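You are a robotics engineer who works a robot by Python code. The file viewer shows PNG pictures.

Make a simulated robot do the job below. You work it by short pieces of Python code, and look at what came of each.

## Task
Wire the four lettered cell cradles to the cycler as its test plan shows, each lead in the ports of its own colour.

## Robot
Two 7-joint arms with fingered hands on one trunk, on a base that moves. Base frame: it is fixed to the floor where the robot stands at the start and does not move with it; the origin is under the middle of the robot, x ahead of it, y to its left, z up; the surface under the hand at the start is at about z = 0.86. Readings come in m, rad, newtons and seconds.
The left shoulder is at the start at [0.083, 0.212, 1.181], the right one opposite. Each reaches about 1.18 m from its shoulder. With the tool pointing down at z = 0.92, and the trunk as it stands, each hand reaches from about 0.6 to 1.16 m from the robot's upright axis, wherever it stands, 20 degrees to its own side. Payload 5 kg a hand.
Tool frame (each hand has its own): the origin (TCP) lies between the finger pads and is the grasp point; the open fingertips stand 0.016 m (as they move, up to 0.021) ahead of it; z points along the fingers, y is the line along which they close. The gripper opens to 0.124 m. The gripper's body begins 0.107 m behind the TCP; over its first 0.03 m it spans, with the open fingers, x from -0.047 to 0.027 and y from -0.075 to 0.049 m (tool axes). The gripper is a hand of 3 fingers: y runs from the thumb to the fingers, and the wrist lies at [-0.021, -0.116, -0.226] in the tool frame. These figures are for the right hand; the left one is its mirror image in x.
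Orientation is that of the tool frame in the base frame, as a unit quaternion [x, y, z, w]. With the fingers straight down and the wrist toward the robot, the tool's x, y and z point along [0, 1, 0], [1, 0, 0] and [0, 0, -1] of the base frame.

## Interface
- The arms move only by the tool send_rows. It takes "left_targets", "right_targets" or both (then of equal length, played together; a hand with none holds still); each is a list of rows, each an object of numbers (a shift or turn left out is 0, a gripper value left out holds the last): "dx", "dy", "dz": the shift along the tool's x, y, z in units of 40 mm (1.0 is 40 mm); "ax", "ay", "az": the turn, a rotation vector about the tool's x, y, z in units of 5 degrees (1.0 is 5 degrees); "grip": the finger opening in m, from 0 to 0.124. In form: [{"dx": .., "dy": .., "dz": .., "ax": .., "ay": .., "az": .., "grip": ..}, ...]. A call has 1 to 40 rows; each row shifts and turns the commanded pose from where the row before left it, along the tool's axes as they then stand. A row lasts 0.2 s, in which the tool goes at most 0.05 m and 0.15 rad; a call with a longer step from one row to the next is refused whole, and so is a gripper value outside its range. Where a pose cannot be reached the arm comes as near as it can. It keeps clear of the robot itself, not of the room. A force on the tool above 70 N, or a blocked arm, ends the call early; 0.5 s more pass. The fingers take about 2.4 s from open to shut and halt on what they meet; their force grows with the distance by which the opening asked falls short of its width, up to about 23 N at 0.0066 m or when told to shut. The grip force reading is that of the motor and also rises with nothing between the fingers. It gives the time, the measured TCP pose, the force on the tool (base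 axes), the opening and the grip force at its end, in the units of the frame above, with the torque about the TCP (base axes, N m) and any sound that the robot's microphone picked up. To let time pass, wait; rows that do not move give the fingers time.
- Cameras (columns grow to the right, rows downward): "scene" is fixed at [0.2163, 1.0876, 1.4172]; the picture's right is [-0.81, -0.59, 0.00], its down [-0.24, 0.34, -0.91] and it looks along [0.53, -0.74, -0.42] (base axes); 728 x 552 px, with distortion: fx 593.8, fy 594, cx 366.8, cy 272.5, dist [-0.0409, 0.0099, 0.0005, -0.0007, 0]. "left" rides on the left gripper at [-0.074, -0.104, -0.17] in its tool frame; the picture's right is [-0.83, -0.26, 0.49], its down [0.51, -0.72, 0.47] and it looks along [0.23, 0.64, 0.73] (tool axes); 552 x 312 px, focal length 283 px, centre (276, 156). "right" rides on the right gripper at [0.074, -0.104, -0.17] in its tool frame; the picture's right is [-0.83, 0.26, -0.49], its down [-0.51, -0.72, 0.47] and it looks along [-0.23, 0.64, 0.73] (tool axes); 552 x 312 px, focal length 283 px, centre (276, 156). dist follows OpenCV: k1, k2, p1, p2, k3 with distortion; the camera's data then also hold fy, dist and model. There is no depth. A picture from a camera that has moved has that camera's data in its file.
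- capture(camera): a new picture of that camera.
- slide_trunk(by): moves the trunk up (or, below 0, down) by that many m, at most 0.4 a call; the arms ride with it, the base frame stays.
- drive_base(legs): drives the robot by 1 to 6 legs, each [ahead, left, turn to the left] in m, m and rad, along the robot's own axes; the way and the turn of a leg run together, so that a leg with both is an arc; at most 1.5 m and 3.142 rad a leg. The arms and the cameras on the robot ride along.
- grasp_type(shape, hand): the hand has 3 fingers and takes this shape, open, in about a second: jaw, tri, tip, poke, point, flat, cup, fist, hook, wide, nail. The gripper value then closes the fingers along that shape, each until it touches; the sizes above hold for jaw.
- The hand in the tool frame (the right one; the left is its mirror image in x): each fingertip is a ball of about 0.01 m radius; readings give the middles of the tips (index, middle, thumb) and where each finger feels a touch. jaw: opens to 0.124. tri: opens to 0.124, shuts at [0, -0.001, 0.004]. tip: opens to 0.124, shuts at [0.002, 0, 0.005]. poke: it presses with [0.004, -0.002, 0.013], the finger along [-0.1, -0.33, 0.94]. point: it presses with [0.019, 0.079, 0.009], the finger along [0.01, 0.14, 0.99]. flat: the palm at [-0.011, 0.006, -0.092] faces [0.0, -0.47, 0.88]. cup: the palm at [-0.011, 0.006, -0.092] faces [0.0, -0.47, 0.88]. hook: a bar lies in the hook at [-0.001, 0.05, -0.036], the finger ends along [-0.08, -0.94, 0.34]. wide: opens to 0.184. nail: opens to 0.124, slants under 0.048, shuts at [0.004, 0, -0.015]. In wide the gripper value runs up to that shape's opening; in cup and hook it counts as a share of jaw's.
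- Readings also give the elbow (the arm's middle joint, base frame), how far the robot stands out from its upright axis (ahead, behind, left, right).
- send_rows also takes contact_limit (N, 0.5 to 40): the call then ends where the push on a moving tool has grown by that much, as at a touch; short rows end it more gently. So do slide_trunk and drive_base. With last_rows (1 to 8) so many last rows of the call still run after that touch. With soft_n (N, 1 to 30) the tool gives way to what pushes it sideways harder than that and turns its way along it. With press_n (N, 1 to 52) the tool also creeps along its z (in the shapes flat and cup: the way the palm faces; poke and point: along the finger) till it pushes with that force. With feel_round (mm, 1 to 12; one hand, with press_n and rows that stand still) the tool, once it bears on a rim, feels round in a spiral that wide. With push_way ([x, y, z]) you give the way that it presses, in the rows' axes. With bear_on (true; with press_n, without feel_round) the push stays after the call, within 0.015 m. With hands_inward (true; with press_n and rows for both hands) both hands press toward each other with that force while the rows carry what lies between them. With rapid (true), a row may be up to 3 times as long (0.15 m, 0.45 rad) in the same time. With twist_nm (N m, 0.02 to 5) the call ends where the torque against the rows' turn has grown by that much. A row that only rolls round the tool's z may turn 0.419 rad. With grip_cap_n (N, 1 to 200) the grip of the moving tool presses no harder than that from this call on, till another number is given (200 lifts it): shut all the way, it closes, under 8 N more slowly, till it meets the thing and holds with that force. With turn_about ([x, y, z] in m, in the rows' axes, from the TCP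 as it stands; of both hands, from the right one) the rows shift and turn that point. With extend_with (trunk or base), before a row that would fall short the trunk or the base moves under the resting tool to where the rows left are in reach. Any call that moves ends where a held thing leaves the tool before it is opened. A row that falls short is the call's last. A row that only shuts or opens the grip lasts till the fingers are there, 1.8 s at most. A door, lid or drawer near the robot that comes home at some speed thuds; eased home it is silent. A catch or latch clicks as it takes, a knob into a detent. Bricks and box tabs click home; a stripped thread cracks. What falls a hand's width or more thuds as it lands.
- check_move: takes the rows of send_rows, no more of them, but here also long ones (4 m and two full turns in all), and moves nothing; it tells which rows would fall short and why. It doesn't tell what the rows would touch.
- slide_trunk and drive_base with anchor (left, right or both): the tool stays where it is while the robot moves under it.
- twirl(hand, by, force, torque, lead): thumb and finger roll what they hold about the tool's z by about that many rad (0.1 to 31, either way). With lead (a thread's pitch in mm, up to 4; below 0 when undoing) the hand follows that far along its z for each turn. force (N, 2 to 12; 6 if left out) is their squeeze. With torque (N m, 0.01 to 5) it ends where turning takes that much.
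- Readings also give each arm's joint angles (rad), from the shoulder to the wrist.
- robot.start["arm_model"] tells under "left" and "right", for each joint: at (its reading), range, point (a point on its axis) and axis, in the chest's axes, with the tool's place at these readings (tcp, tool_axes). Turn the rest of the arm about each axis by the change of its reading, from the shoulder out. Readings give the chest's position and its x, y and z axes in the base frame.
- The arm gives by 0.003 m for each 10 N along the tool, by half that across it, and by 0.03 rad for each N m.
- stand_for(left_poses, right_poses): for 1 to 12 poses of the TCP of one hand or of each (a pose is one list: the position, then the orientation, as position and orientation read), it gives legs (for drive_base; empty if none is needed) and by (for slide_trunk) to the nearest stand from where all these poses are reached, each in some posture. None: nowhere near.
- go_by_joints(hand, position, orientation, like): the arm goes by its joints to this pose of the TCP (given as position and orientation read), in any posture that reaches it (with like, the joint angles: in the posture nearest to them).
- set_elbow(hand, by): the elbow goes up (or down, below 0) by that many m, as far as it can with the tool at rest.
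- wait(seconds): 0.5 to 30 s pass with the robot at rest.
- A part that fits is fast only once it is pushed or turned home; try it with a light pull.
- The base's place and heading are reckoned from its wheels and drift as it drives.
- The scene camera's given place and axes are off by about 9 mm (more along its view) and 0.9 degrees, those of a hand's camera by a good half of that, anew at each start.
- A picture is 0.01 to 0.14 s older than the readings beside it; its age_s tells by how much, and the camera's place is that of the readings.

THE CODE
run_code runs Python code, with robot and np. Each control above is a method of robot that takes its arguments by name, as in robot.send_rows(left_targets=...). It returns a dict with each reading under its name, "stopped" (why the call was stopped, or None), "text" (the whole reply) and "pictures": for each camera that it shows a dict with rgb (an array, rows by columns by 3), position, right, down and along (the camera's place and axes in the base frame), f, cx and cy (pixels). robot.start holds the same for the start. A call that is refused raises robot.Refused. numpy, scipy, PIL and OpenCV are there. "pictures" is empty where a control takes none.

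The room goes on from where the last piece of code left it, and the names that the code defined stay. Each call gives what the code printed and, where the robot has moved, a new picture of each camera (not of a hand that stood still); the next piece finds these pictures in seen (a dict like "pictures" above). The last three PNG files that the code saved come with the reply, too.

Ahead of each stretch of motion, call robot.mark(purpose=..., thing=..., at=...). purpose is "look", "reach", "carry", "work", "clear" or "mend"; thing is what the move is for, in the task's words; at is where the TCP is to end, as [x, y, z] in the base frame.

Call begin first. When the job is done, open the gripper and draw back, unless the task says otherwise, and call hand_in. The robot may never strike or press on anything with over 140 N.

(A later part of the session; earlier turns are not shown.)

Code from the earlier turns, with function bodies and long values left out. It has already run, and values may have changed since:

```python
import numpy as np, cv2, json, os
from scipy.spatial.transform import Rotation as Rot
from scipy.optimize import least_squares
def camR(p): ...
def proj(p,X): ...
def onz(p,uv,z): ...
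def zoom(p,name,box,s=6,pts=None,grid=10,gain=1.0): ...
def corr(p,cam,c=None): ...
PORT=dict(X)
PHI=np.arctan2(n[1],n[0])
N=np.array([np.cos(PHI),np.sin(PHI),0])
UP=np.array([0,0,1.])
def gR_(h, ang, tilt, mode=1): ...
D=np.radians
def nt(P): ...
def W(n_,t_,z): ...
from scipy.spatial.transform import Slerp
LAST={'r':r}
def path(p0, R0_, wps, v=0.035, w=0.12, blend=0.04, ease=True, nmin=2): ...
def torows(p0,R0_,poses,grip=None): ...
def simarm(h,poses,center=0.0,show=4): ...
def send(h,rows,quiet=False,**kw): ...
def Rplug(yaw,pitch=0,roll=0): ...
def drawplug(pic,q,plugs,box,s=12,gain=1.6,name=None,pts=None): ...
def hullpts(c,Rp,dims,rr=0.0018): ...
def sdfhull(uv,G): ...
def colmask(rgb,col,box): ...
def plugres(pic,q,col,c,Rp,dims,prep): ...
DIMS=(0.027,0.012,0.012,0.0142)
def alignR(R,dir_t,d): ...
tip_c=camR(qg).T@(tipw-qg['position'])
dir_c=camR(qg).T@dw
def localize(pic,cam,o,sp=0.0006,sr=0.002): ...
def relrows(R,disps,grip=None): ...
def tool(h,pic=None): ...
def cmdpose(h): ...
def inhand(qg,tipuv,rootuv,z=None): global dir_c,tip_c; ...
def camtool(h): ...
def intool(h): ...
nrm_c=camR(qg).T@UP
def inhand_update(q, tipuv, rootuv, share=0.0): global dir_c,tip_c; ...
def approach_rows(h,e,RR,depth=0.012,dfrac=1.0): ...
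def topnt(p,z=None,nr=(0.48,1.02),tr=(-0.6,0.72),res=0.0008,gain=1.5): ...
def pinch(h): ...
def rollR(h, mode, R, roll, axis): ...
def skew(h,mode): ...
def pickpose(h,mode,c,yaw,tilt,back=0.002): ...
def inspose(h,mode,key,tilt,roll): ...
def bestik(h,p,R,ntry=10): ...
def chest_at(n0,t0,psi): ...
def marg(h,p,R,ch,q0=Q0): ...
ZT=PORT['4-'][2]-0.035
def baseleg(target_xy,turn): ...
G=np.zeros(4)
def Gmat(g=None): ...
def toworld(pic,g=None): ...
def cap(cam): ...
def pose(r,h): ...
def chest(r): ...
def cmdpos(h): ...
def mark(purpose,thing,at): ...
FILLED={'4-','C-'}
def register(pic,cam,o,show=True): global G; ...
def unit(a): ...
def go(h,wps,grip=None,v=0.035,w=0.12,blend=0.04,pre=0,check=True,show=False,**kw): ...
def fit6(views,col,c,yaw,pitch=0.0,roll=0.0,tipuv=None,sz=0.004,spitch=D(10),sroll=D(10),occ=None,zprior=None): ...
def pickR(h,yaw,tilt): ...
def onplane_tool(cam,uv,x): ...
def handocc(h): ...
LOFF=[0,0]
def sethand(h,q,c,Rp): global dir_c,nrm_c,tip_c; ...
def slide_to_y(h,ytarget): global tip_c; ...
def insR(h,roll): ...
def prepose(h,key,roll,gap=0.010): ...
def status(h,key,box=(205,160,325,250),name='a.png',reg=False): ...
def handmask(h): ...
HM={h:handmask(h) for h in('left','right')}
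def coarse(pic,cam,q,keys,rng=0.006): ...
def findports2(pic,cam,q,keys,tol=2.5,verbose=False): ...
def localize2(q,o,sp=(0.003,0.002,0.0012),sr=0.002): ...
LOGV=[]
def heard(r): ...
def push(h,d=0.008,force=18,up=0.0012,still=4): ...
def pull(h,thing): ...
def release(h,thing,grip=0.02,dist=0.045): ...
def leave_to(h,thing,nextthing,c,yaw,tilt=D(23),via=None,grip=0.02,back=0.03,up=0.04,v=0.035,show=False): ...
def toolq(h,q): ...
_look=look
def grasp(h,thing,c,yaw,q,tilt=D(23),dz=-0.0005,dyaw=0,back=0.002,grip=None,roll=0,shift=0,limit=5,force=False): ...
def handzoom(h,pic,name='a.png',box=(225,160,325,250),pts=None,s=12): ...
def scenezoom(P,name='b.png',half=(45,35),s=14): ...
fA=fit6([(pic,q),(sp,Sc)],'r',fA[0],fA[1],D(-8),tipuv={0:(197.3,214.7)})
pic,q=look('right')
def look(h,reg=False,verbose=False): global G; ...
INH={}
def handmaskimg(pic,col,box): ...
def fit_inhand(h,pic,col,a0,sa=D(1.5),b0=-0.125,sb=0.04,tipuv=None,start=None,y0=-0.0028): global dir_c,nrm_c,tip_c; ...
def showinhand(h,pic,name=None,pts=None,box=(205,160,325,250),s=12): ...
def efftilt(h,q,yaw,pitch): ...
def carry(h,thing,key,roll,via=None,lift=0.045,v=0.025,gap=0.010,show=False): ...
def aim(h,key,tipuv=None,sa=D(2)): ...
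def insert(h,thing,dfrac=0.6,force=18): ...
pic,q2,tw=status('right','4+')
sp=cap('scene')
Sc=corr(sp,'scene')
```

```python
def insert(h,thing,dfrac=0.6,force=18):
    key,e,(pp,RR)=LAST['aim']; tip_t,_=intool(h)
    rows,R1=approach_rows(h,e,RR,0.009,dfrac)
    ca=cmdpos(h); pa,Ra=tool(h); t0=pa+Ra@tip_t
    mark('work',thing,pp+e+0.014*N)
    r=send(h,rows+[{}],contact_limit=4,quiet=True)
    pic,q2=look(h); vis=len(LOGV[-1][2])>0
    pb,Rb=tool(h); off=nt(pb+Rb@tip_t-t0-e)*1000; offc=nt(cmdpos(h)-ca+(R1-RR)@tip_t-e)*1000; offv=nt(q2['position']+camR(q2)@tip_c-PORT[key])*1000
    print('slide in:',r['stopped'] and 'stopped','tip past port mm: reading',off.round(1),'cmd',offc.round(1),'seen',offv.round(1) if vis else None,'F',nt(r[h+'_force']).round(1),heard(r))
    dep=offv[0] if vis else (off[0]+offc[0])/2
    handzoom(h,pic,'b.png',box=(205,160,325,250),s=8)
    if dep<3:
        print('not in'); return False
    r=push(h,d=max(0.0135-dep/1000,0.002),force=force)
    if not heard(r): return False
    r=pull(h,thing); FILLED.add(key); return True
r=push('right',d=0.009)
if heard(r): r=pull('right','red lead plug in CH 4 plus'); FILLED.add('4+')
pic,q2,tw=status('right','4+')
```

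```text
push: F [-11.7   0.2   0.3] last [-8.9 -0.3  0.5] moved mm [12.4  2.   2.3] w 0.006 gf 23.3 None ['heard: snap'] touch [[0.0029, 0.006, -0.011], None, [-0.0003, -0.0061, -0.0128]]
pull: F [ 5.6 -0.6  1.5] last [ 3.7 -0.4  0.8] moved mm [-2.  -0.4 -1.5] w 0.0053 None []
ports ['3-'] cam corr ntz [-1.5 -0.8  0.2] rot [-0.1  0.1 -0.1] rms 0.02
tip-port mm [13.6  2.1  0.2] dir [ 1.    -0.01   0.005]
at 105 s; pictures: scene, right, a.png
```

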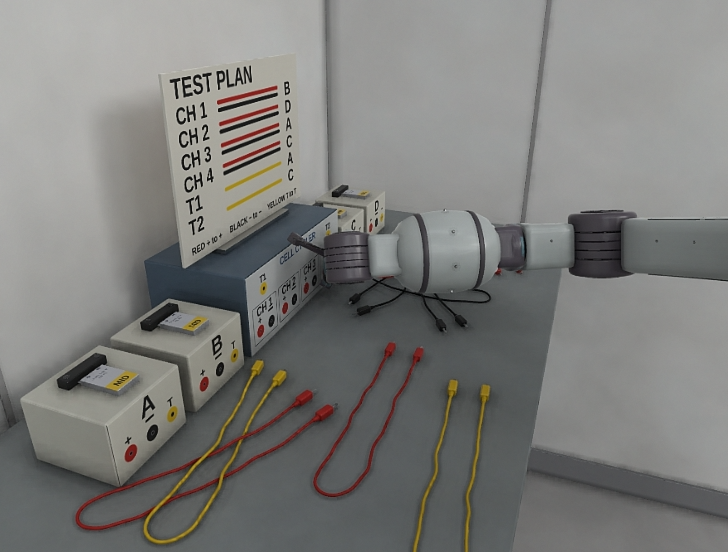

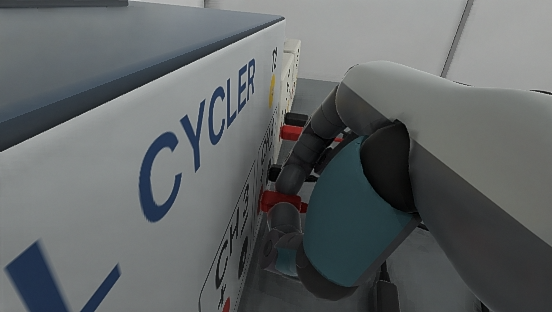

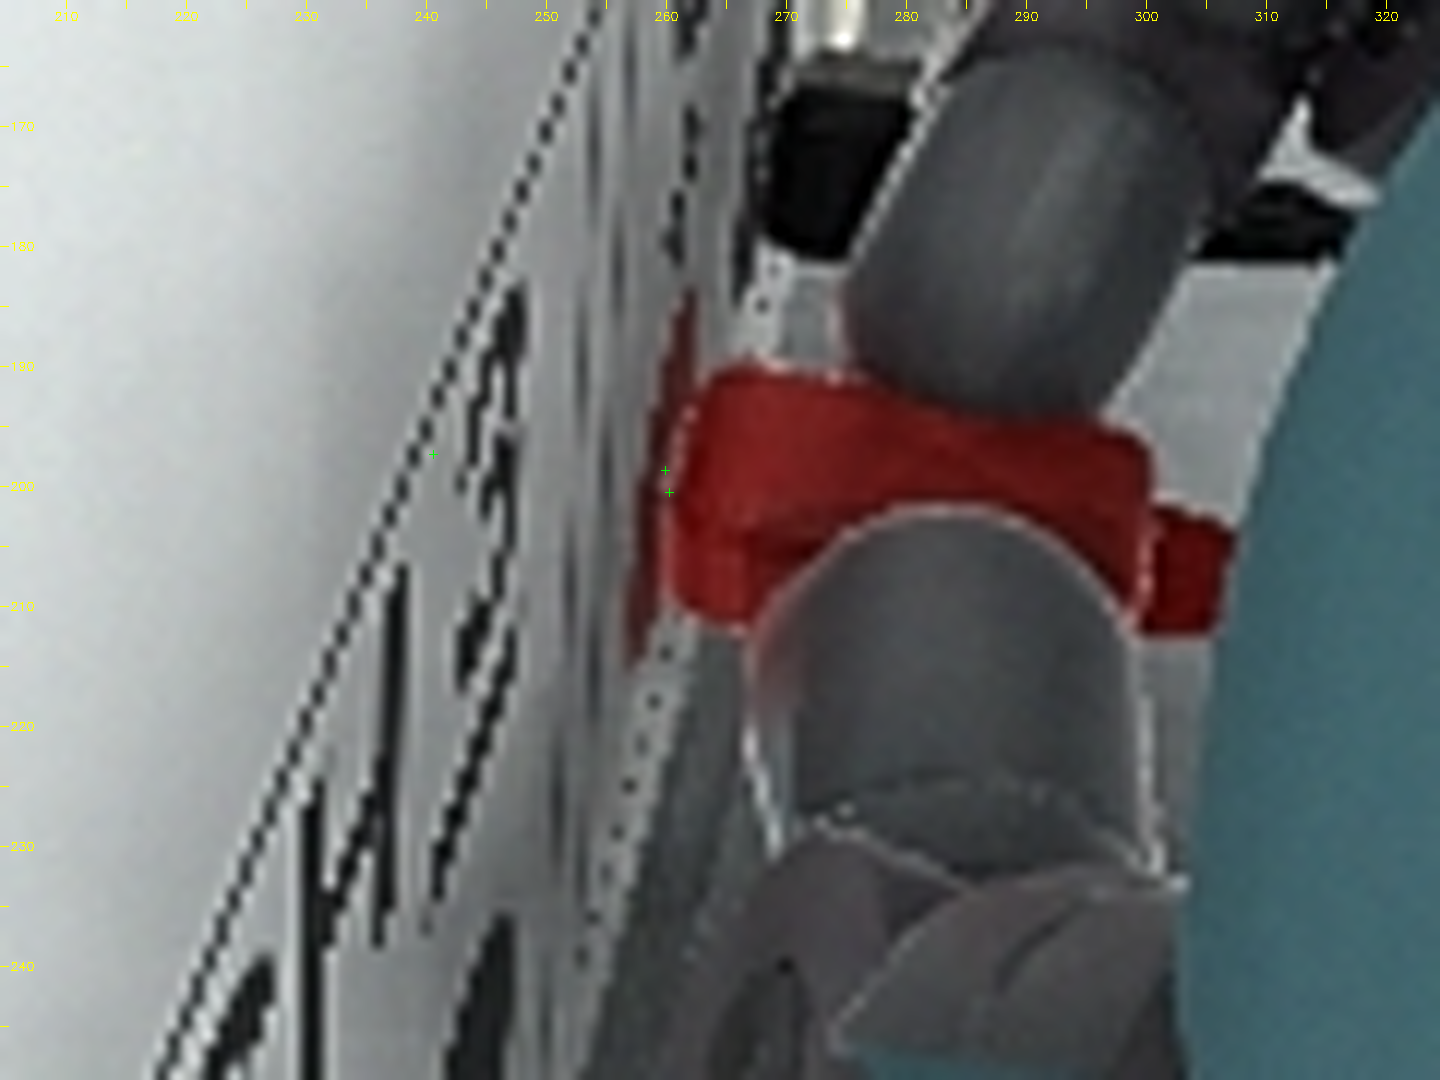

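```python
sp=cap('scene');Sc=corr(sp,'scene')
c=W(0.891,-0.008,ZT+0.009)
r=leave_to('right','red lead plug in CH 4 plus','black lead plug',c,PHI+D(85),tilt=D(18),back=0.015,up=0.055,via=[(W(0.90,-0.01,0.945),gR_('right',PHI+D(25),D(22)))])
pic,q=look('right')
sp=cap('scene');Sc=corr(sp,'scene')
drawplug(pic,q,[(c,Rplug(PHI+D(85)))],(130,90,370,312),6,gain=1.5,name='a.png')
zoom(sp,'b.png',(320,200,560,360),7,gain=1.5)
```

```text
t 108.8 stop: None | ntz [ 0.891  -0.0243  0.9124] F ntz [-0.2  0.8  1.6] M [0.01, 0.01, 0.03] w 0.0206 gf 0.1
   q [1.74, 0.867, -1.11, 1.424, 1.244, -0.988, 0.595] elbow [ 0.32 -0.17  1.07] tips [[0.0043, 0.0202, -0.0136], [-0.0124, -0.0037, -0.0572], [0.0025, -0.0214, -0.0167]]
   > right joints allow a turn about the tool's z of: [2.443, -1.745]
ports ['1-', '2+', '2-', '3+', '3-'] cam corr ntz [ 1.7 -1.1  0.1] rot [-0.1 -0.2 -0.3] rms 0.02
at 109 s; pictures: scene, right, a.png, b.png
```

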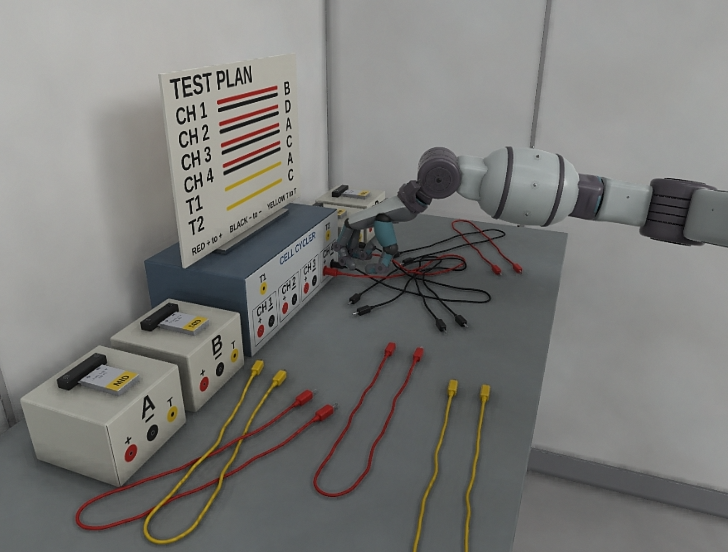

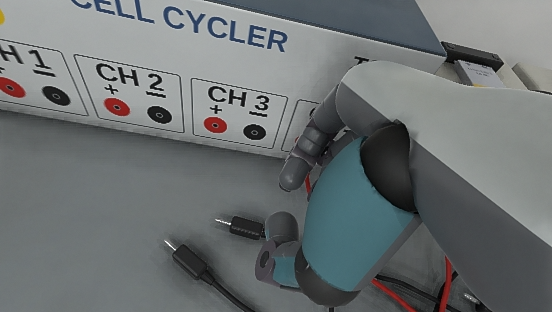

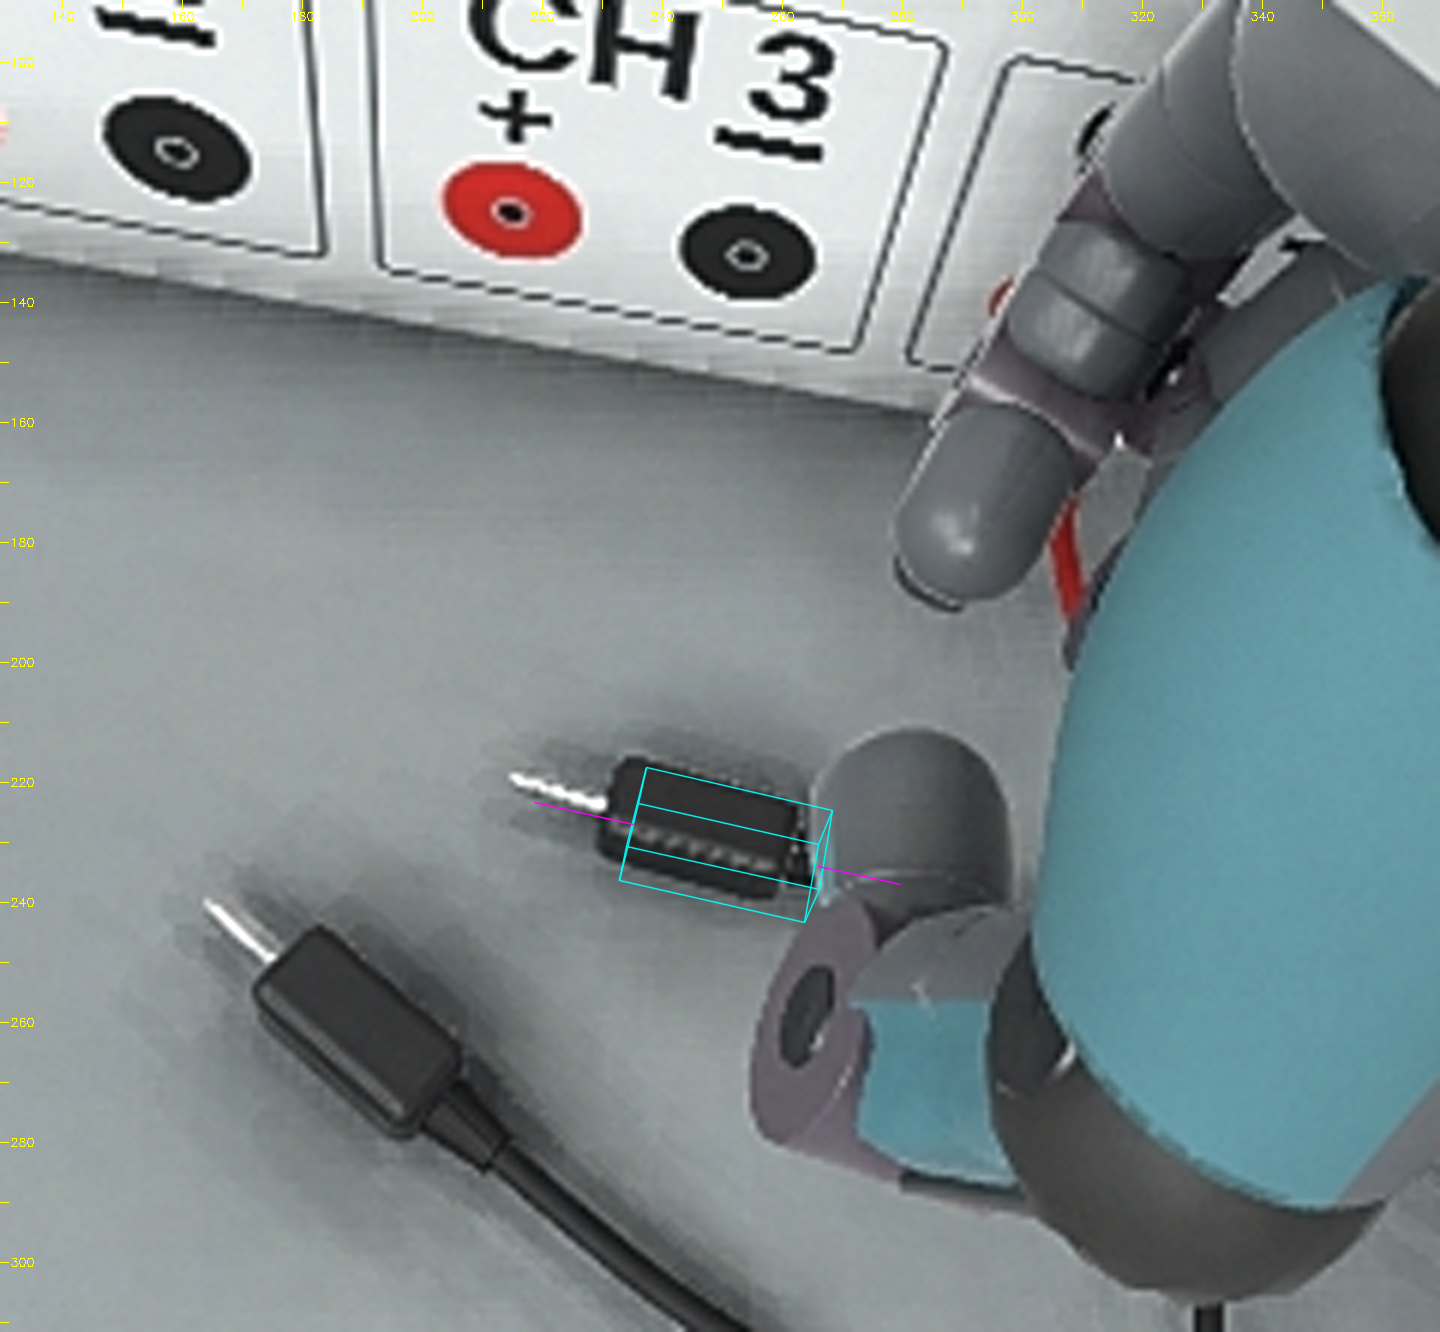

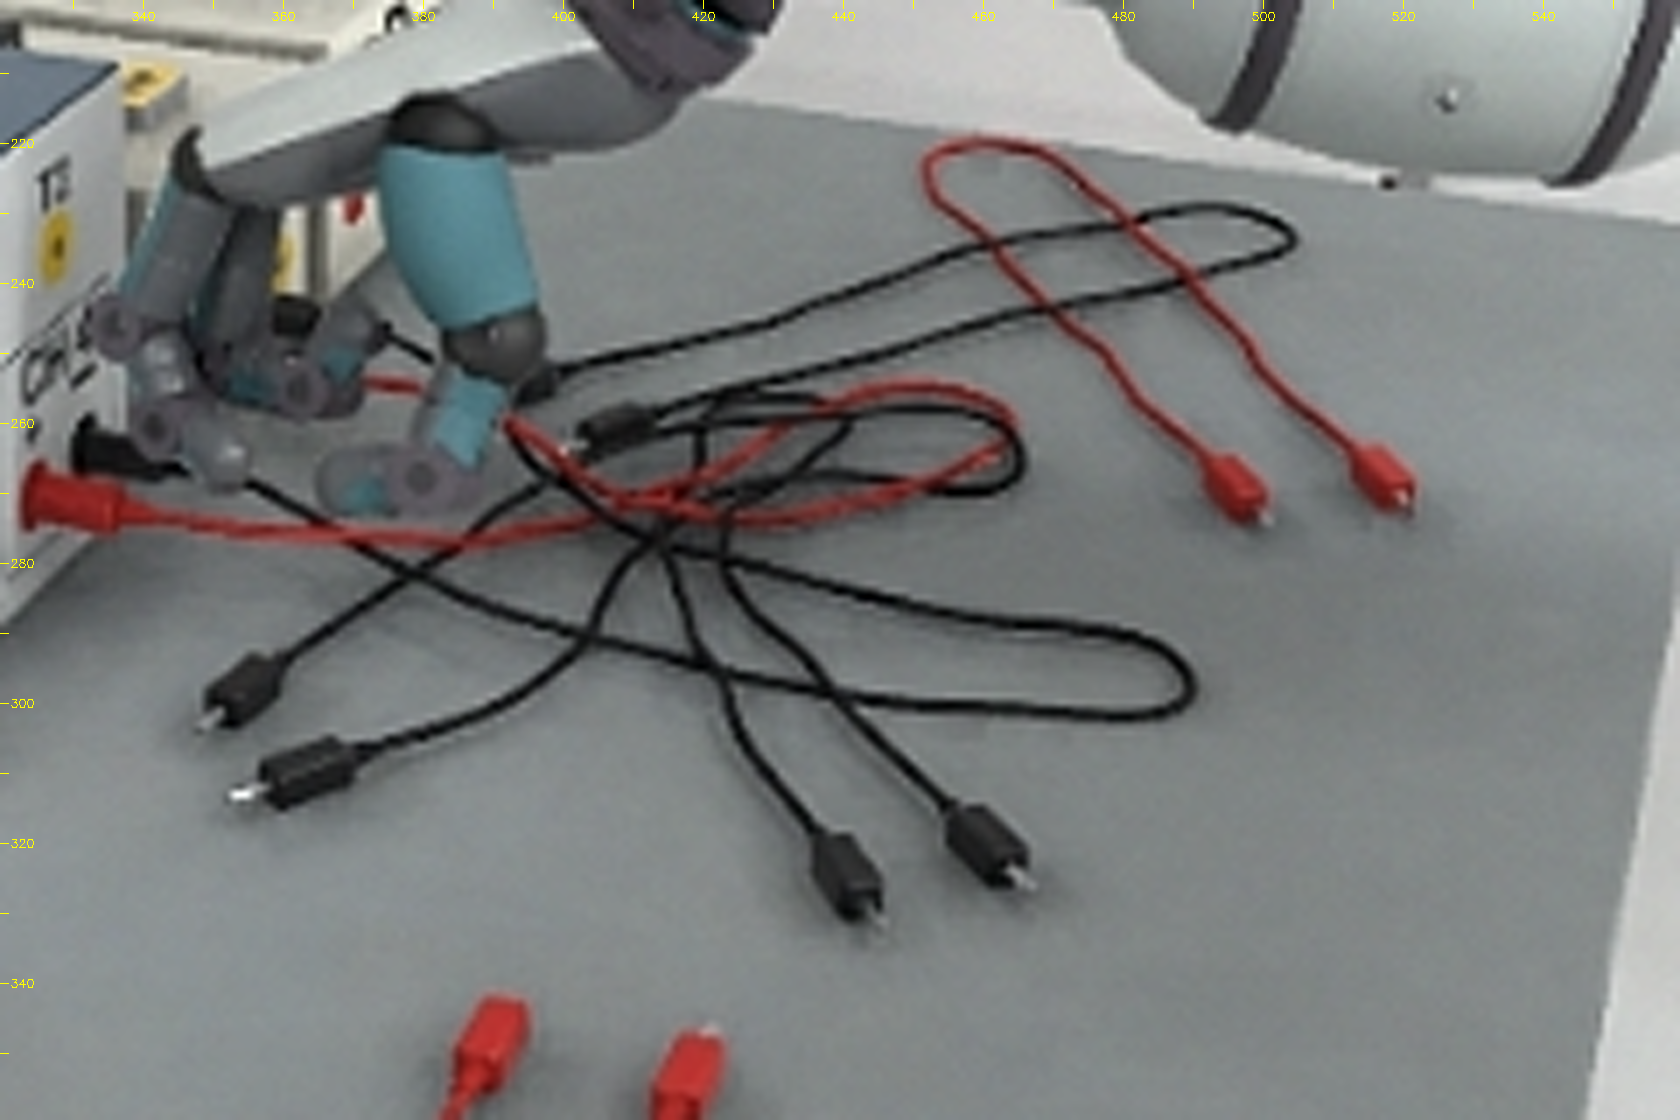

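```python
def occhover(h):
    return HM[h]&~np.zeros((312,552),bool)
def occfingers(h,pic=None):
    U,V=np.meshgrid(np.arange(552),np.arange(312))
    if h=='left': U=552-U+LOFF[0]; V=V+LOFF[1]
    return (np.hypot(U-281.5,V-227)<19.5)|(U>300)|((V>236)&(U>252))|((U>276+(178-V)*0.4)&(V<193))
f=fit6([(pic,q),(sp,Sc)],'k',onz(q,(246.5,227.5),ZT+0.009),PHI+D(84),D(-8),tipuv={0:(214,219),1:(347.5,303)},occ=occfingers('right'))
drawplug(pic,q,[(f[0],Rplug(*f[1:]))],(200,200,290,260),10,gain=1.5,name='c.png')
ok=grasp('right','black lead plug',f[0],f[1],q,tilt=D(18),dz=-0.0005)
pic,q=look('right')
if ok: x=fit_inhand('right',pic,'k',efftilt('right',q,f[1],f[2]));showinhand('right',pic,'a.png')
sp,Sc=scenezoom(f[0])
```

```text
plug ntz [ 0.8937 -0.0037  0.8681] h mm 6.8 yaw/pitch/roll [82.1  0.8  3.7] tip h 7.2 cost 26.1
descent: stopped err mm [ 1.5 -0.8  8. ] F [-2.1  0.7  1.9] touch None elbow [ 0.32 -0.17  1.05]
too high, not closing
ports ['T2', '1-', '2+', '2-', '3+', '3-'] cam corr ntz [ 0.5 -0.5 -0.8] rot [ 0.5  0.2 -0.2] rms 0.06
at 112 s; pictures: scene, right, c.png, b.png
```

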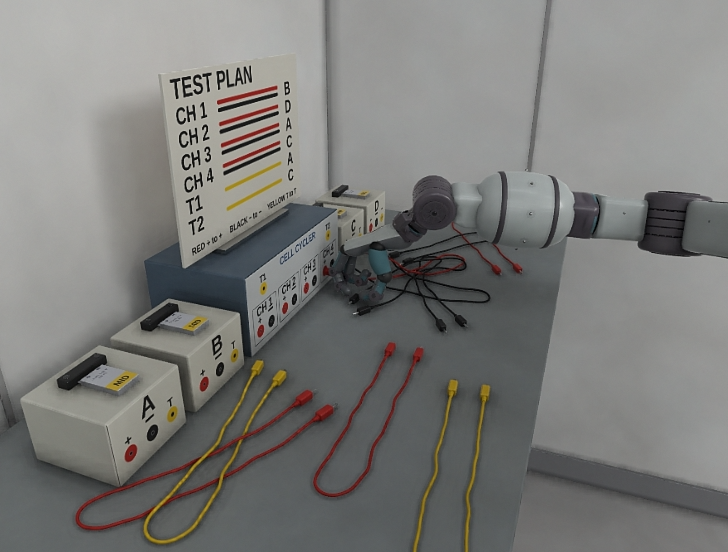

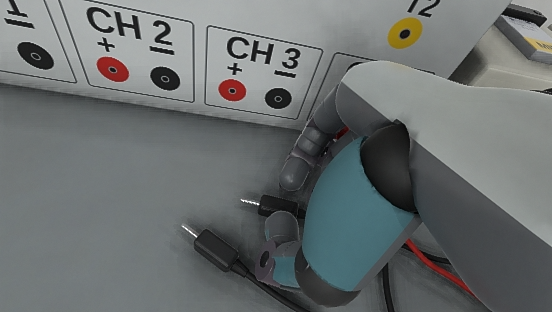

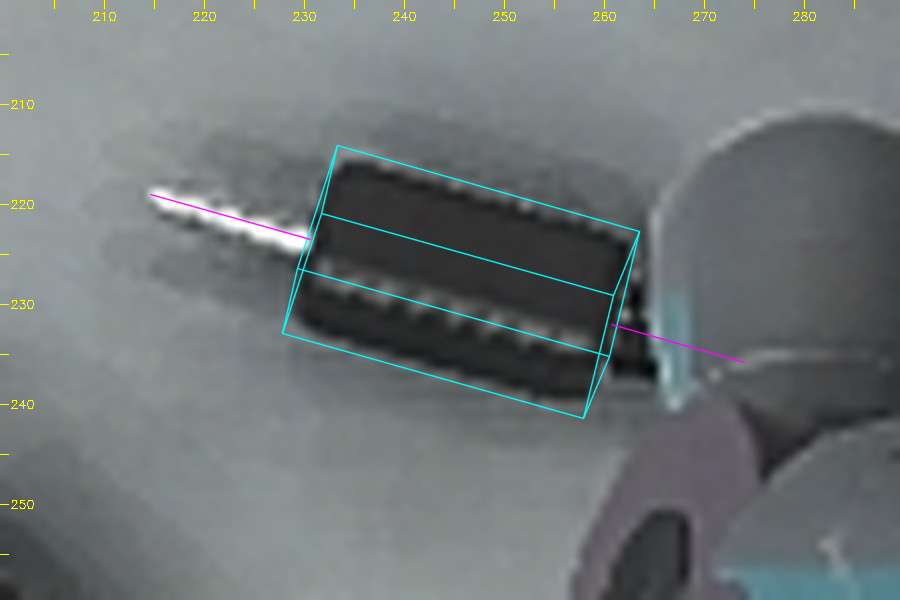

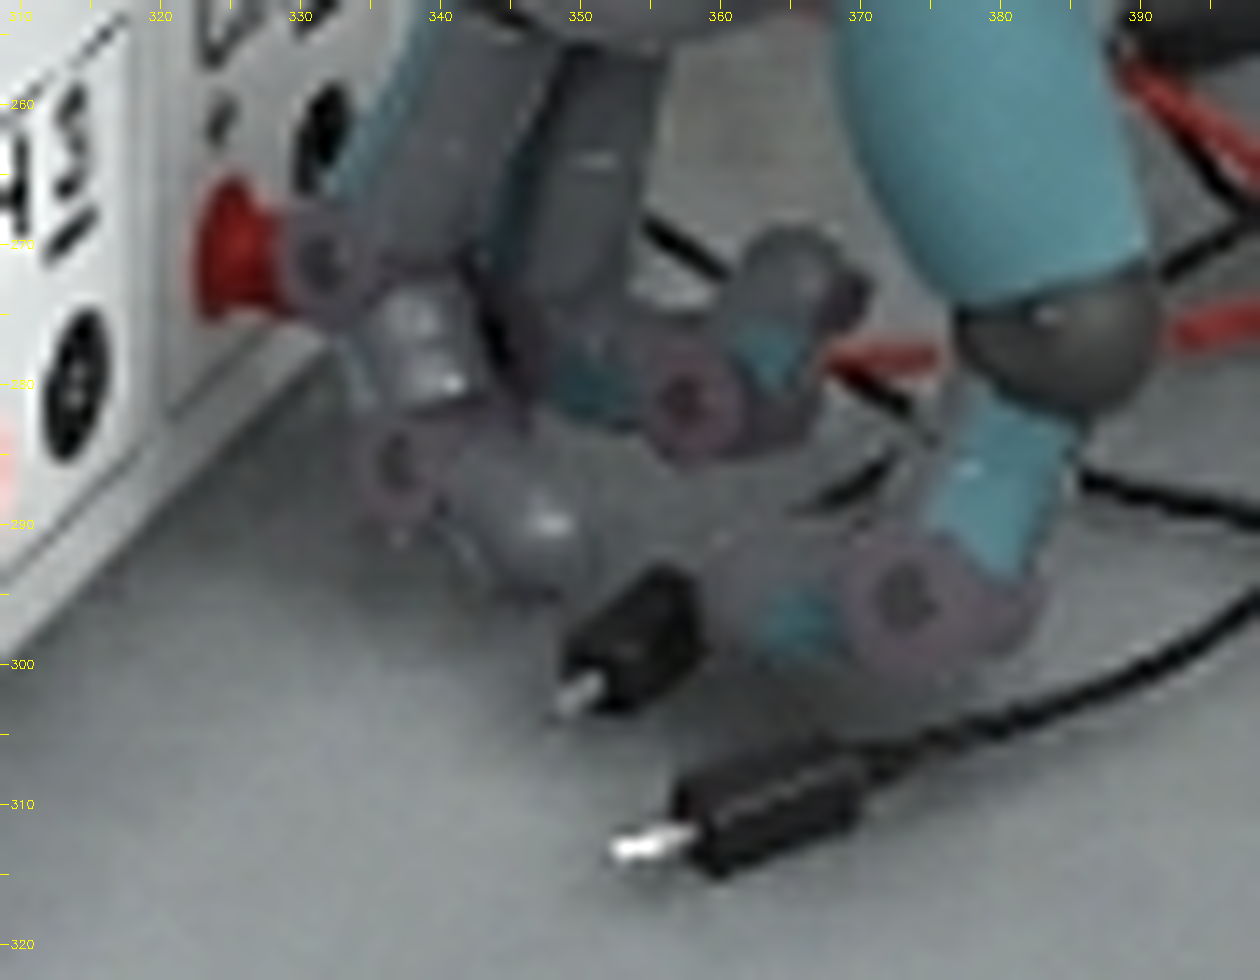

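```python
def regrasp(h,thing,c,yaw,q,tilt,dyaw,dz=-0.0005,back=0.002,shift=0,roll=0,limit=5,force=False,grip=None):
    p0,R0_=toolq(h,q); pd=unit(yaw); Rg=pickR(h,yaw+dyaw,tilt)
    if roll: Rg=rollR(h,1,Rg,roll,pd)
    tgt=c-back*pd-Rg@pinch(h)+dz*UP+shift*Rg[:,1]
    hgt=(p0+R0_@pinch(h)-(tgt+Rg@pinch(h)))[2]
    ps=path(p0,R0_,[(tgt+0.7*hgt*UP,Rg),(tgt,Rg)],v=0.004,w=0.08,blend=0.004,ease=False)
    mark('reach',thing,tgt); off=p0-tool(h)[0]
    r=send(h,torows(p0,R0_,ps,[grip]+[None]*(len(ps)-1))+[{}],contact_limit=limit,quiet=True)
    p1,_=tool(h); err=p1+off-tgt
    print('descent:',r['stopped'] and 'stopped','err mm',(nt(err)*1000).round(1),'F',nt(r[h+'_force']).round(1),'touch',r.get(h+'_touch'))
    if err[2]>0.003 and not force: print('too high, not closing'); return False
    r=send(h,[{'grip':0.0},{}],grip_cap_n=15,quiet=True)
    print('closed: w',r[h+'_grip_width'],'gf',r[h+'_grasp_force'],'F',nt(r[h+'_mean force']).round(1),'touch',r.get(h+'_touch'),'tips',r[h+'_fingertips'])
    return True
f2=fit6([(pic,q),(sp,Sc)],'k',f[0],f[1],D(-3),tipuv={0:(240.3,200.5),1:(348.3,303.7)},occ=occfingers('right'))
ok=regrasp('right','black lead plug',f2[0],f2[1],q,D(19),D(16),back=0.001)
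pic,q=look('right')
if ok: x=fit_inhand('right',pic,'k',efftilt('right',q,f2[1]+D(14),f2[2]));showinhand('right',pic,'a.png')
sp,Sc=scenezoom(f[0])
```

```text
plug ntz [ 0.8947 -0.0042  0.8673] h mm 6.0 yaw/pitch/roll [87.3  3.3  2.3] tip h 7.6 cost 45.2
descent: None err mm [0.3 0.2 1.2] F [-0.  -0.5  2.6] touch [None, None, [-0.0016, -0.0131, -0.0053]]
closed: w 0.0112 gf 7.5 F [-0.7 -0.4  1.9] touch [[0.0033, 0.0051, -0.0134], None, [0.0011, -0.0091, -0.0151]] tips [[0.0071, 0.0129, -0.015], [-0.012, -0.0053, -0.0606], [0.0032, -0.0159, -0.0183]]
ports ['T2', '1-', '2+', '2-', '3+'] cam corr ntz [ 0.8  0.2 -0.1] rot [ 1.7 -0.3 -0.5] rms 0.07
in hand: centre [  7.5  -2.9 -17.3] tip [33.7 -7.8 -9.6] tilt/skew/roll [ 16.4 -10.3  -4.2] tip px [243.4 192.5] cost 32.6
at 115 s; pictures: scene, right, a.png, b.png
```

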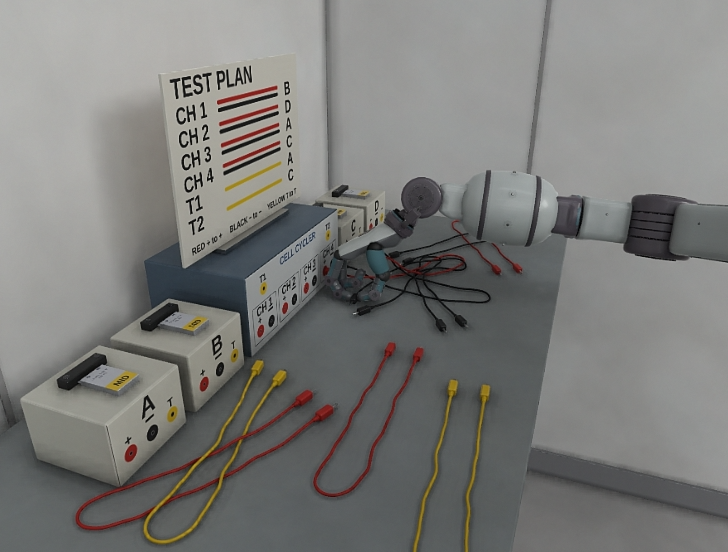

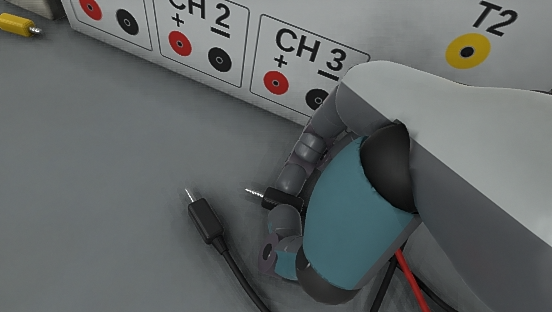

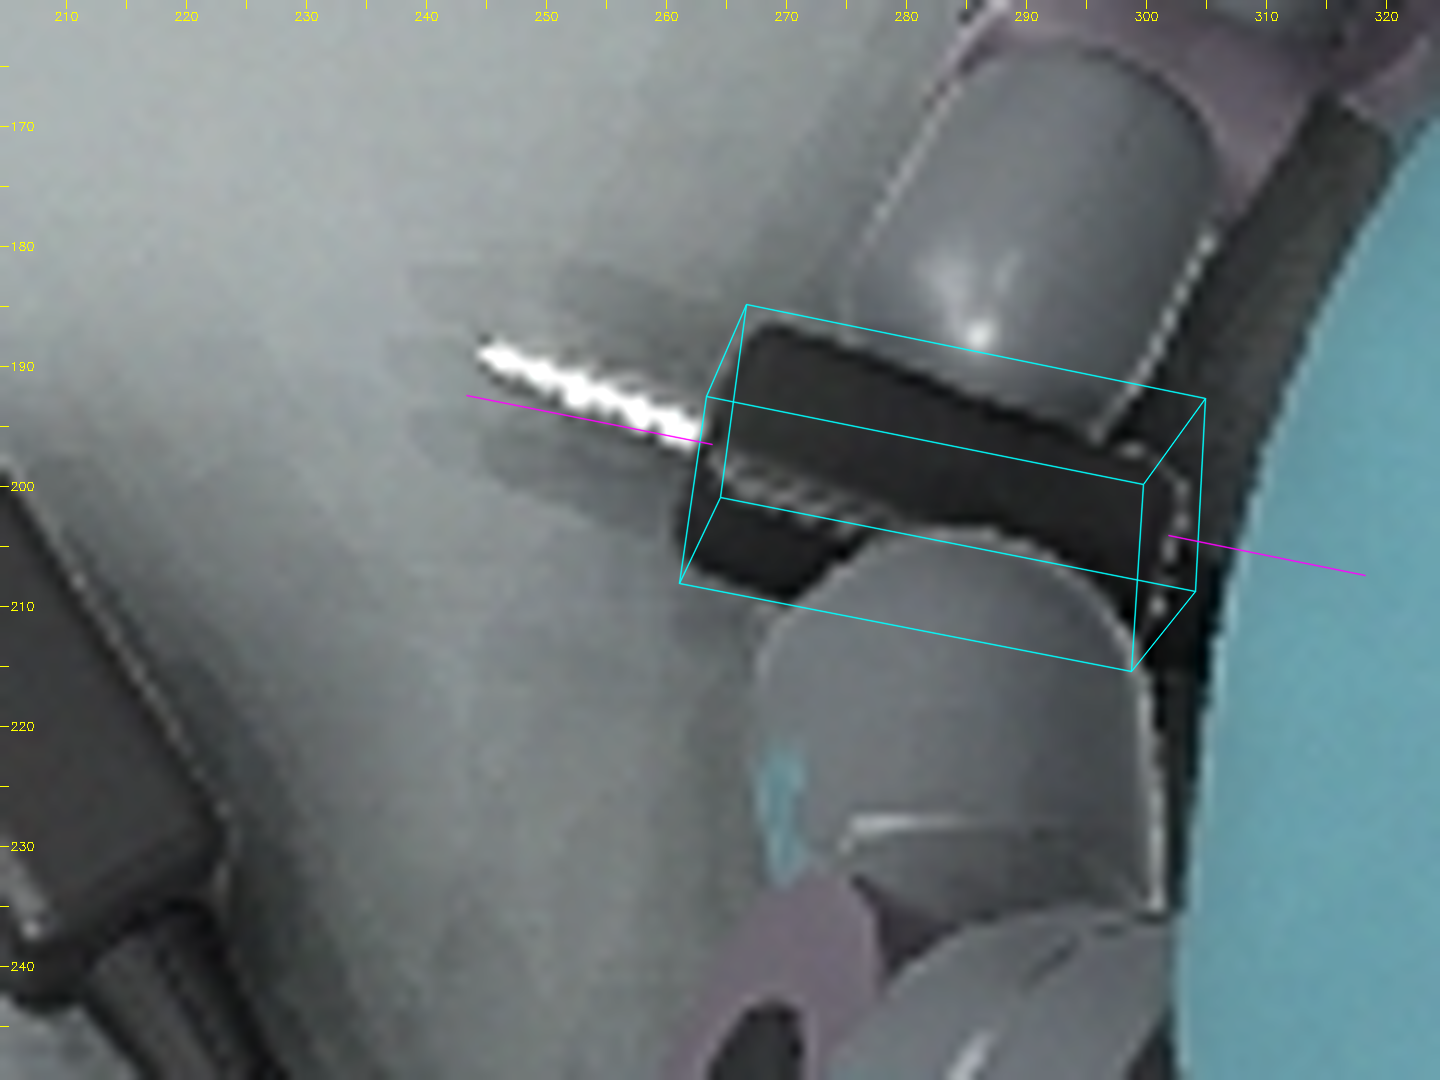

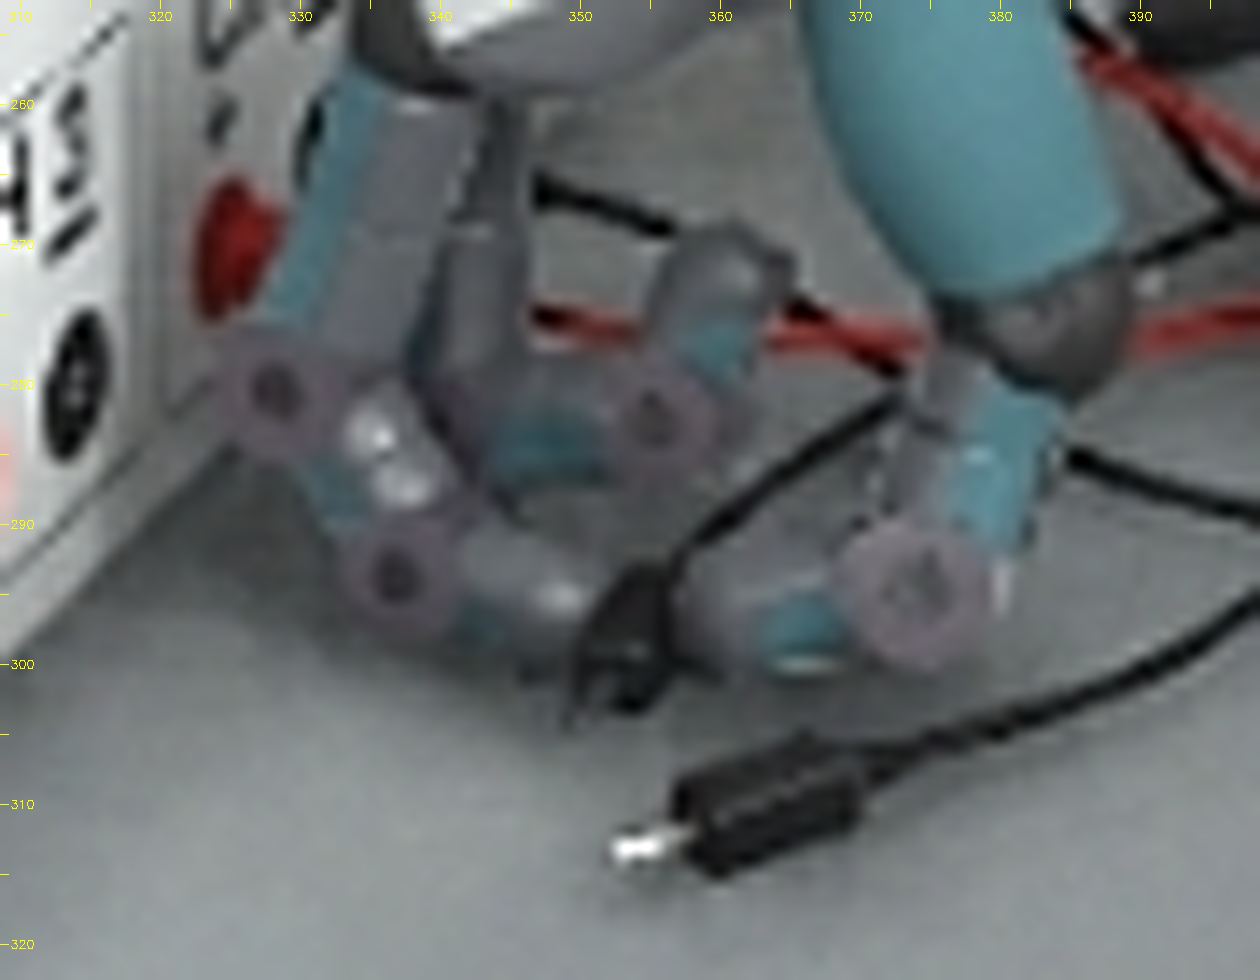

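```python
_handocc=handocc
def handocc(h):
    m=_handocc(h)
    if INH.get('black'):
        U,V=np.meshgrid(np.arange(552),np.arange(312))
        if h=='left': U=552-U+LOFF[0]
        m=m|(U>294)
    return m
_fit_inhand=fit_inhand
def fit_inhand(h,pic,col,*a,**k):
    INH['black']=(col=='k'); return _fit_inhand(h,pic,col,*a,**k)
x=fit_inhand('right',pic,'k',D(20),b0=0.0,sb=0.1,tipuv=np.array([244,188.6]))
showinhand('right',pic,'c.png',s=8)
r=carry('right','black lead plug to CH 3 minus','3-',D(-9),lift=0.035,v=0.02)
pic,q2,e=aim('right','3-')
```

```text
in hand: centre [  7.   -2.8 -14.2] tip [33.1 -2.2 -5.1] tilt/skew/roll [19.4  1.4 -0.3] tip px [244.2 188.7] cost 12.3
t 119.1 stop: None | ntz [ 0.9413 -0.0006  0.8814] F ntz [-0.2 -1.  -0.3] M [0.03, -0.02, 0.02] w 0.006 gf 10.2
   q [1.756, 0.517, -1.215, 1.351, 0.368, -1.751, 2.044] elbow [ 0.44 -0.06  1.04] tips [[0.0053, 0.0125, -0.0138], [-0.0117, -0.0015, -0.0721], [0.0039, -0.0165, -0.0176]]
   > right_touch: [[0.005, 0.0052, -0.0144], -, [0.0024, -0.0077, -0.0148]]
   > right joints allow a turn about the tool's z of: [1.222, -1.92]
ports ['T2', '3+', '3-'] cam corr ntz [-1.1 -0.2  0.3] rot [-0.1 -0.1 -0.2] rms 0.04
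in hand: centre [  7.1  -2.8 -12.9] tip [33.1 -3.1 -3.2] tilt/skew/roll [20.6 -0.5 -0.7] tip px [242.7 190.8] cost 3.5
port-tip mm [12.2 -1.5  1.6] dir [ 0.999  0.037 -0.027]
at 119 s; pictures: scene, right, c.png, a.png
```

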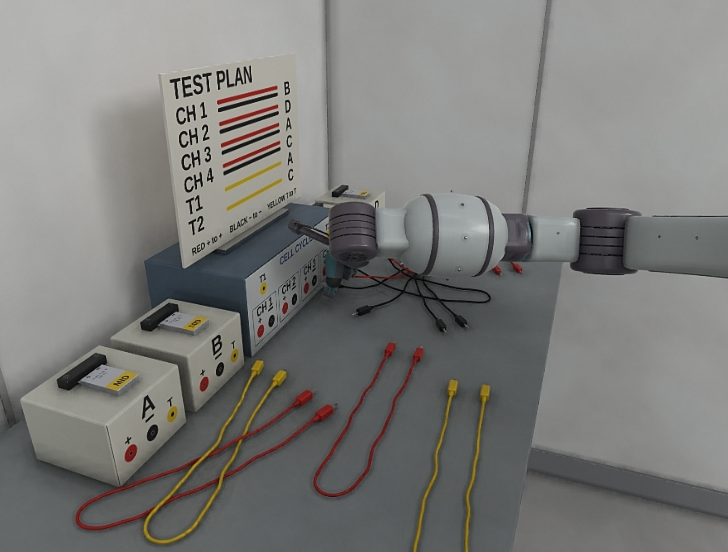

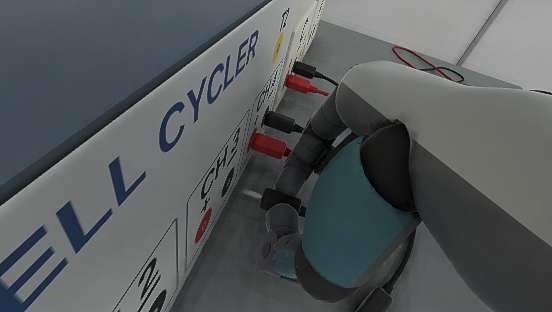

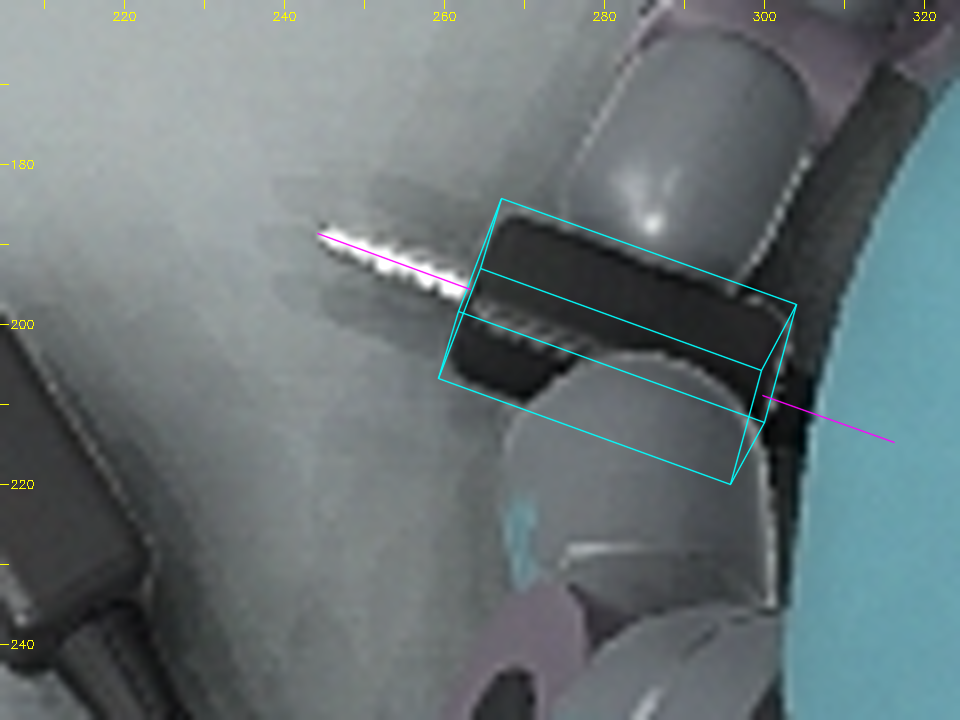

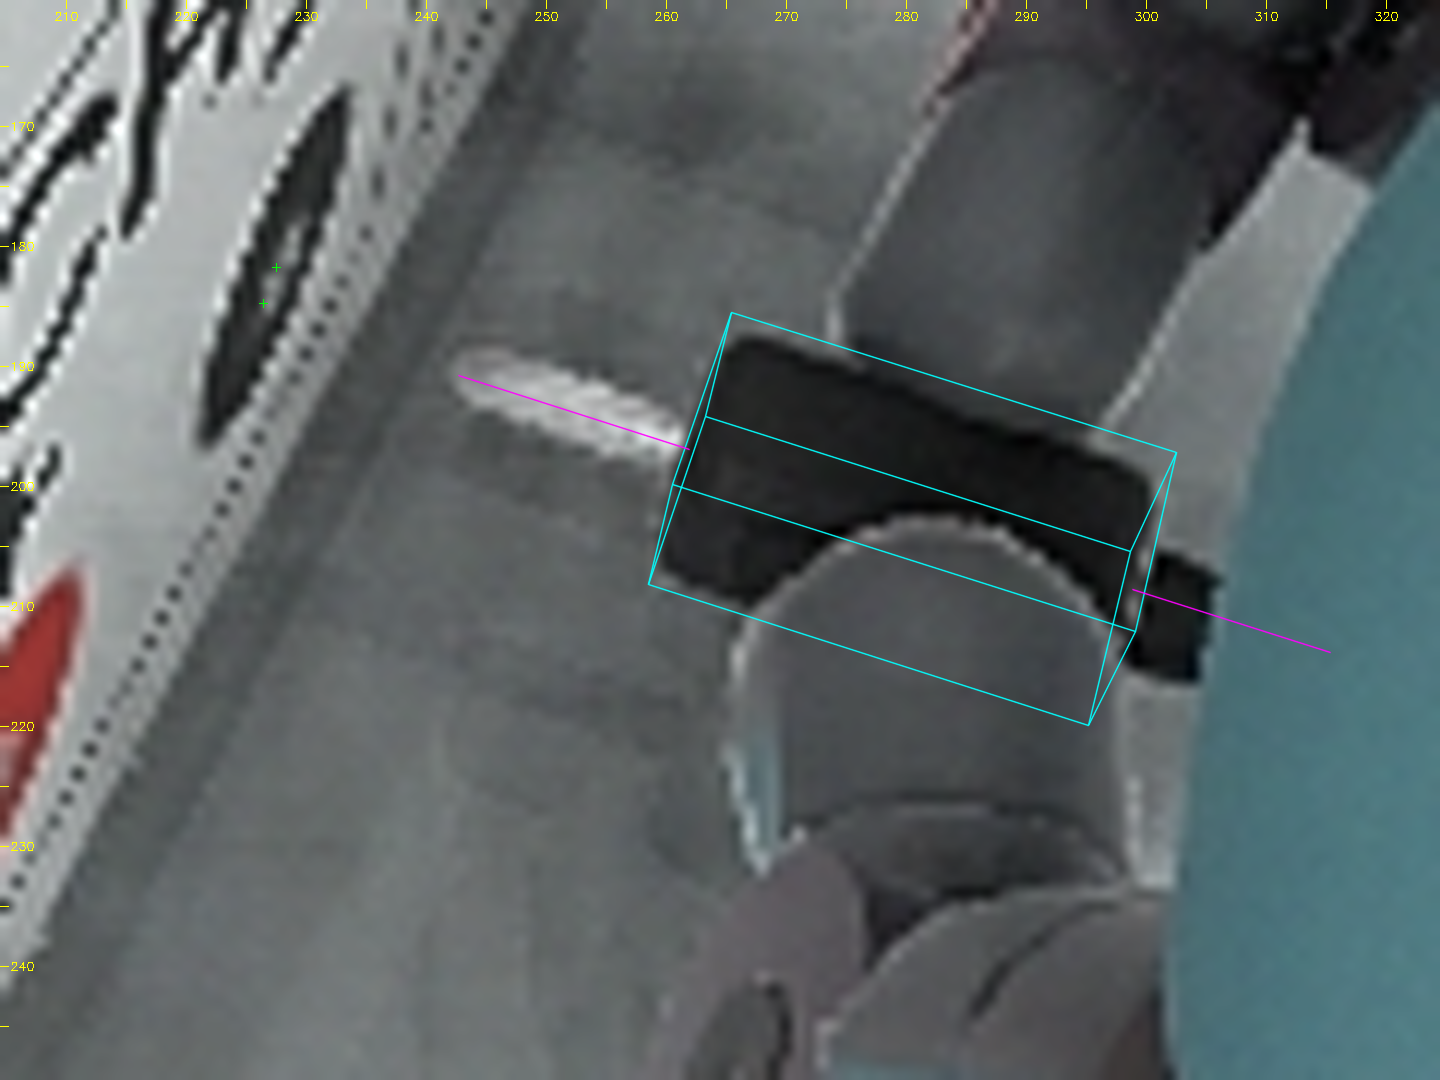

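```python
ok=insert('right','black lead plug into CH 3 minus')
print(ok, FILLED)
status('right','3-')
```

```text
ports ['3+'] cam corr ntz [-2.3 -1.9  0.3] rot [-0.3  0.1 -0.1] rms 0.04
slide in: stopped tip past port mm: reading [ 6.1  1.4 -0.8] cmd [4.1 0.3 0.8] seen [ 4.6 -0.3 -0.8] F [0.2 0.3 0.5] []
push: F [-14.8   0.6  -0.1] last [-15.4   0.7   0.2] moved mm [ 8.4 -1.2  2.8] w 0.0064 gf 23.2 None [] touch [[0.0011, 0.0048, -0.0098], None, [0.0001, -0.0077, -0.0106]]
False {'C+', '4-', '4+', 'C-'}
ports [] cam corr ntz [0. 0. 0.] rot [0. 0. 0.] rms None
tip-port mm [15.3  0.3  1.8] dir [ 1.     0.01  -0.006]
at 123 s; pictures: scene, right, b.png, a.png
```

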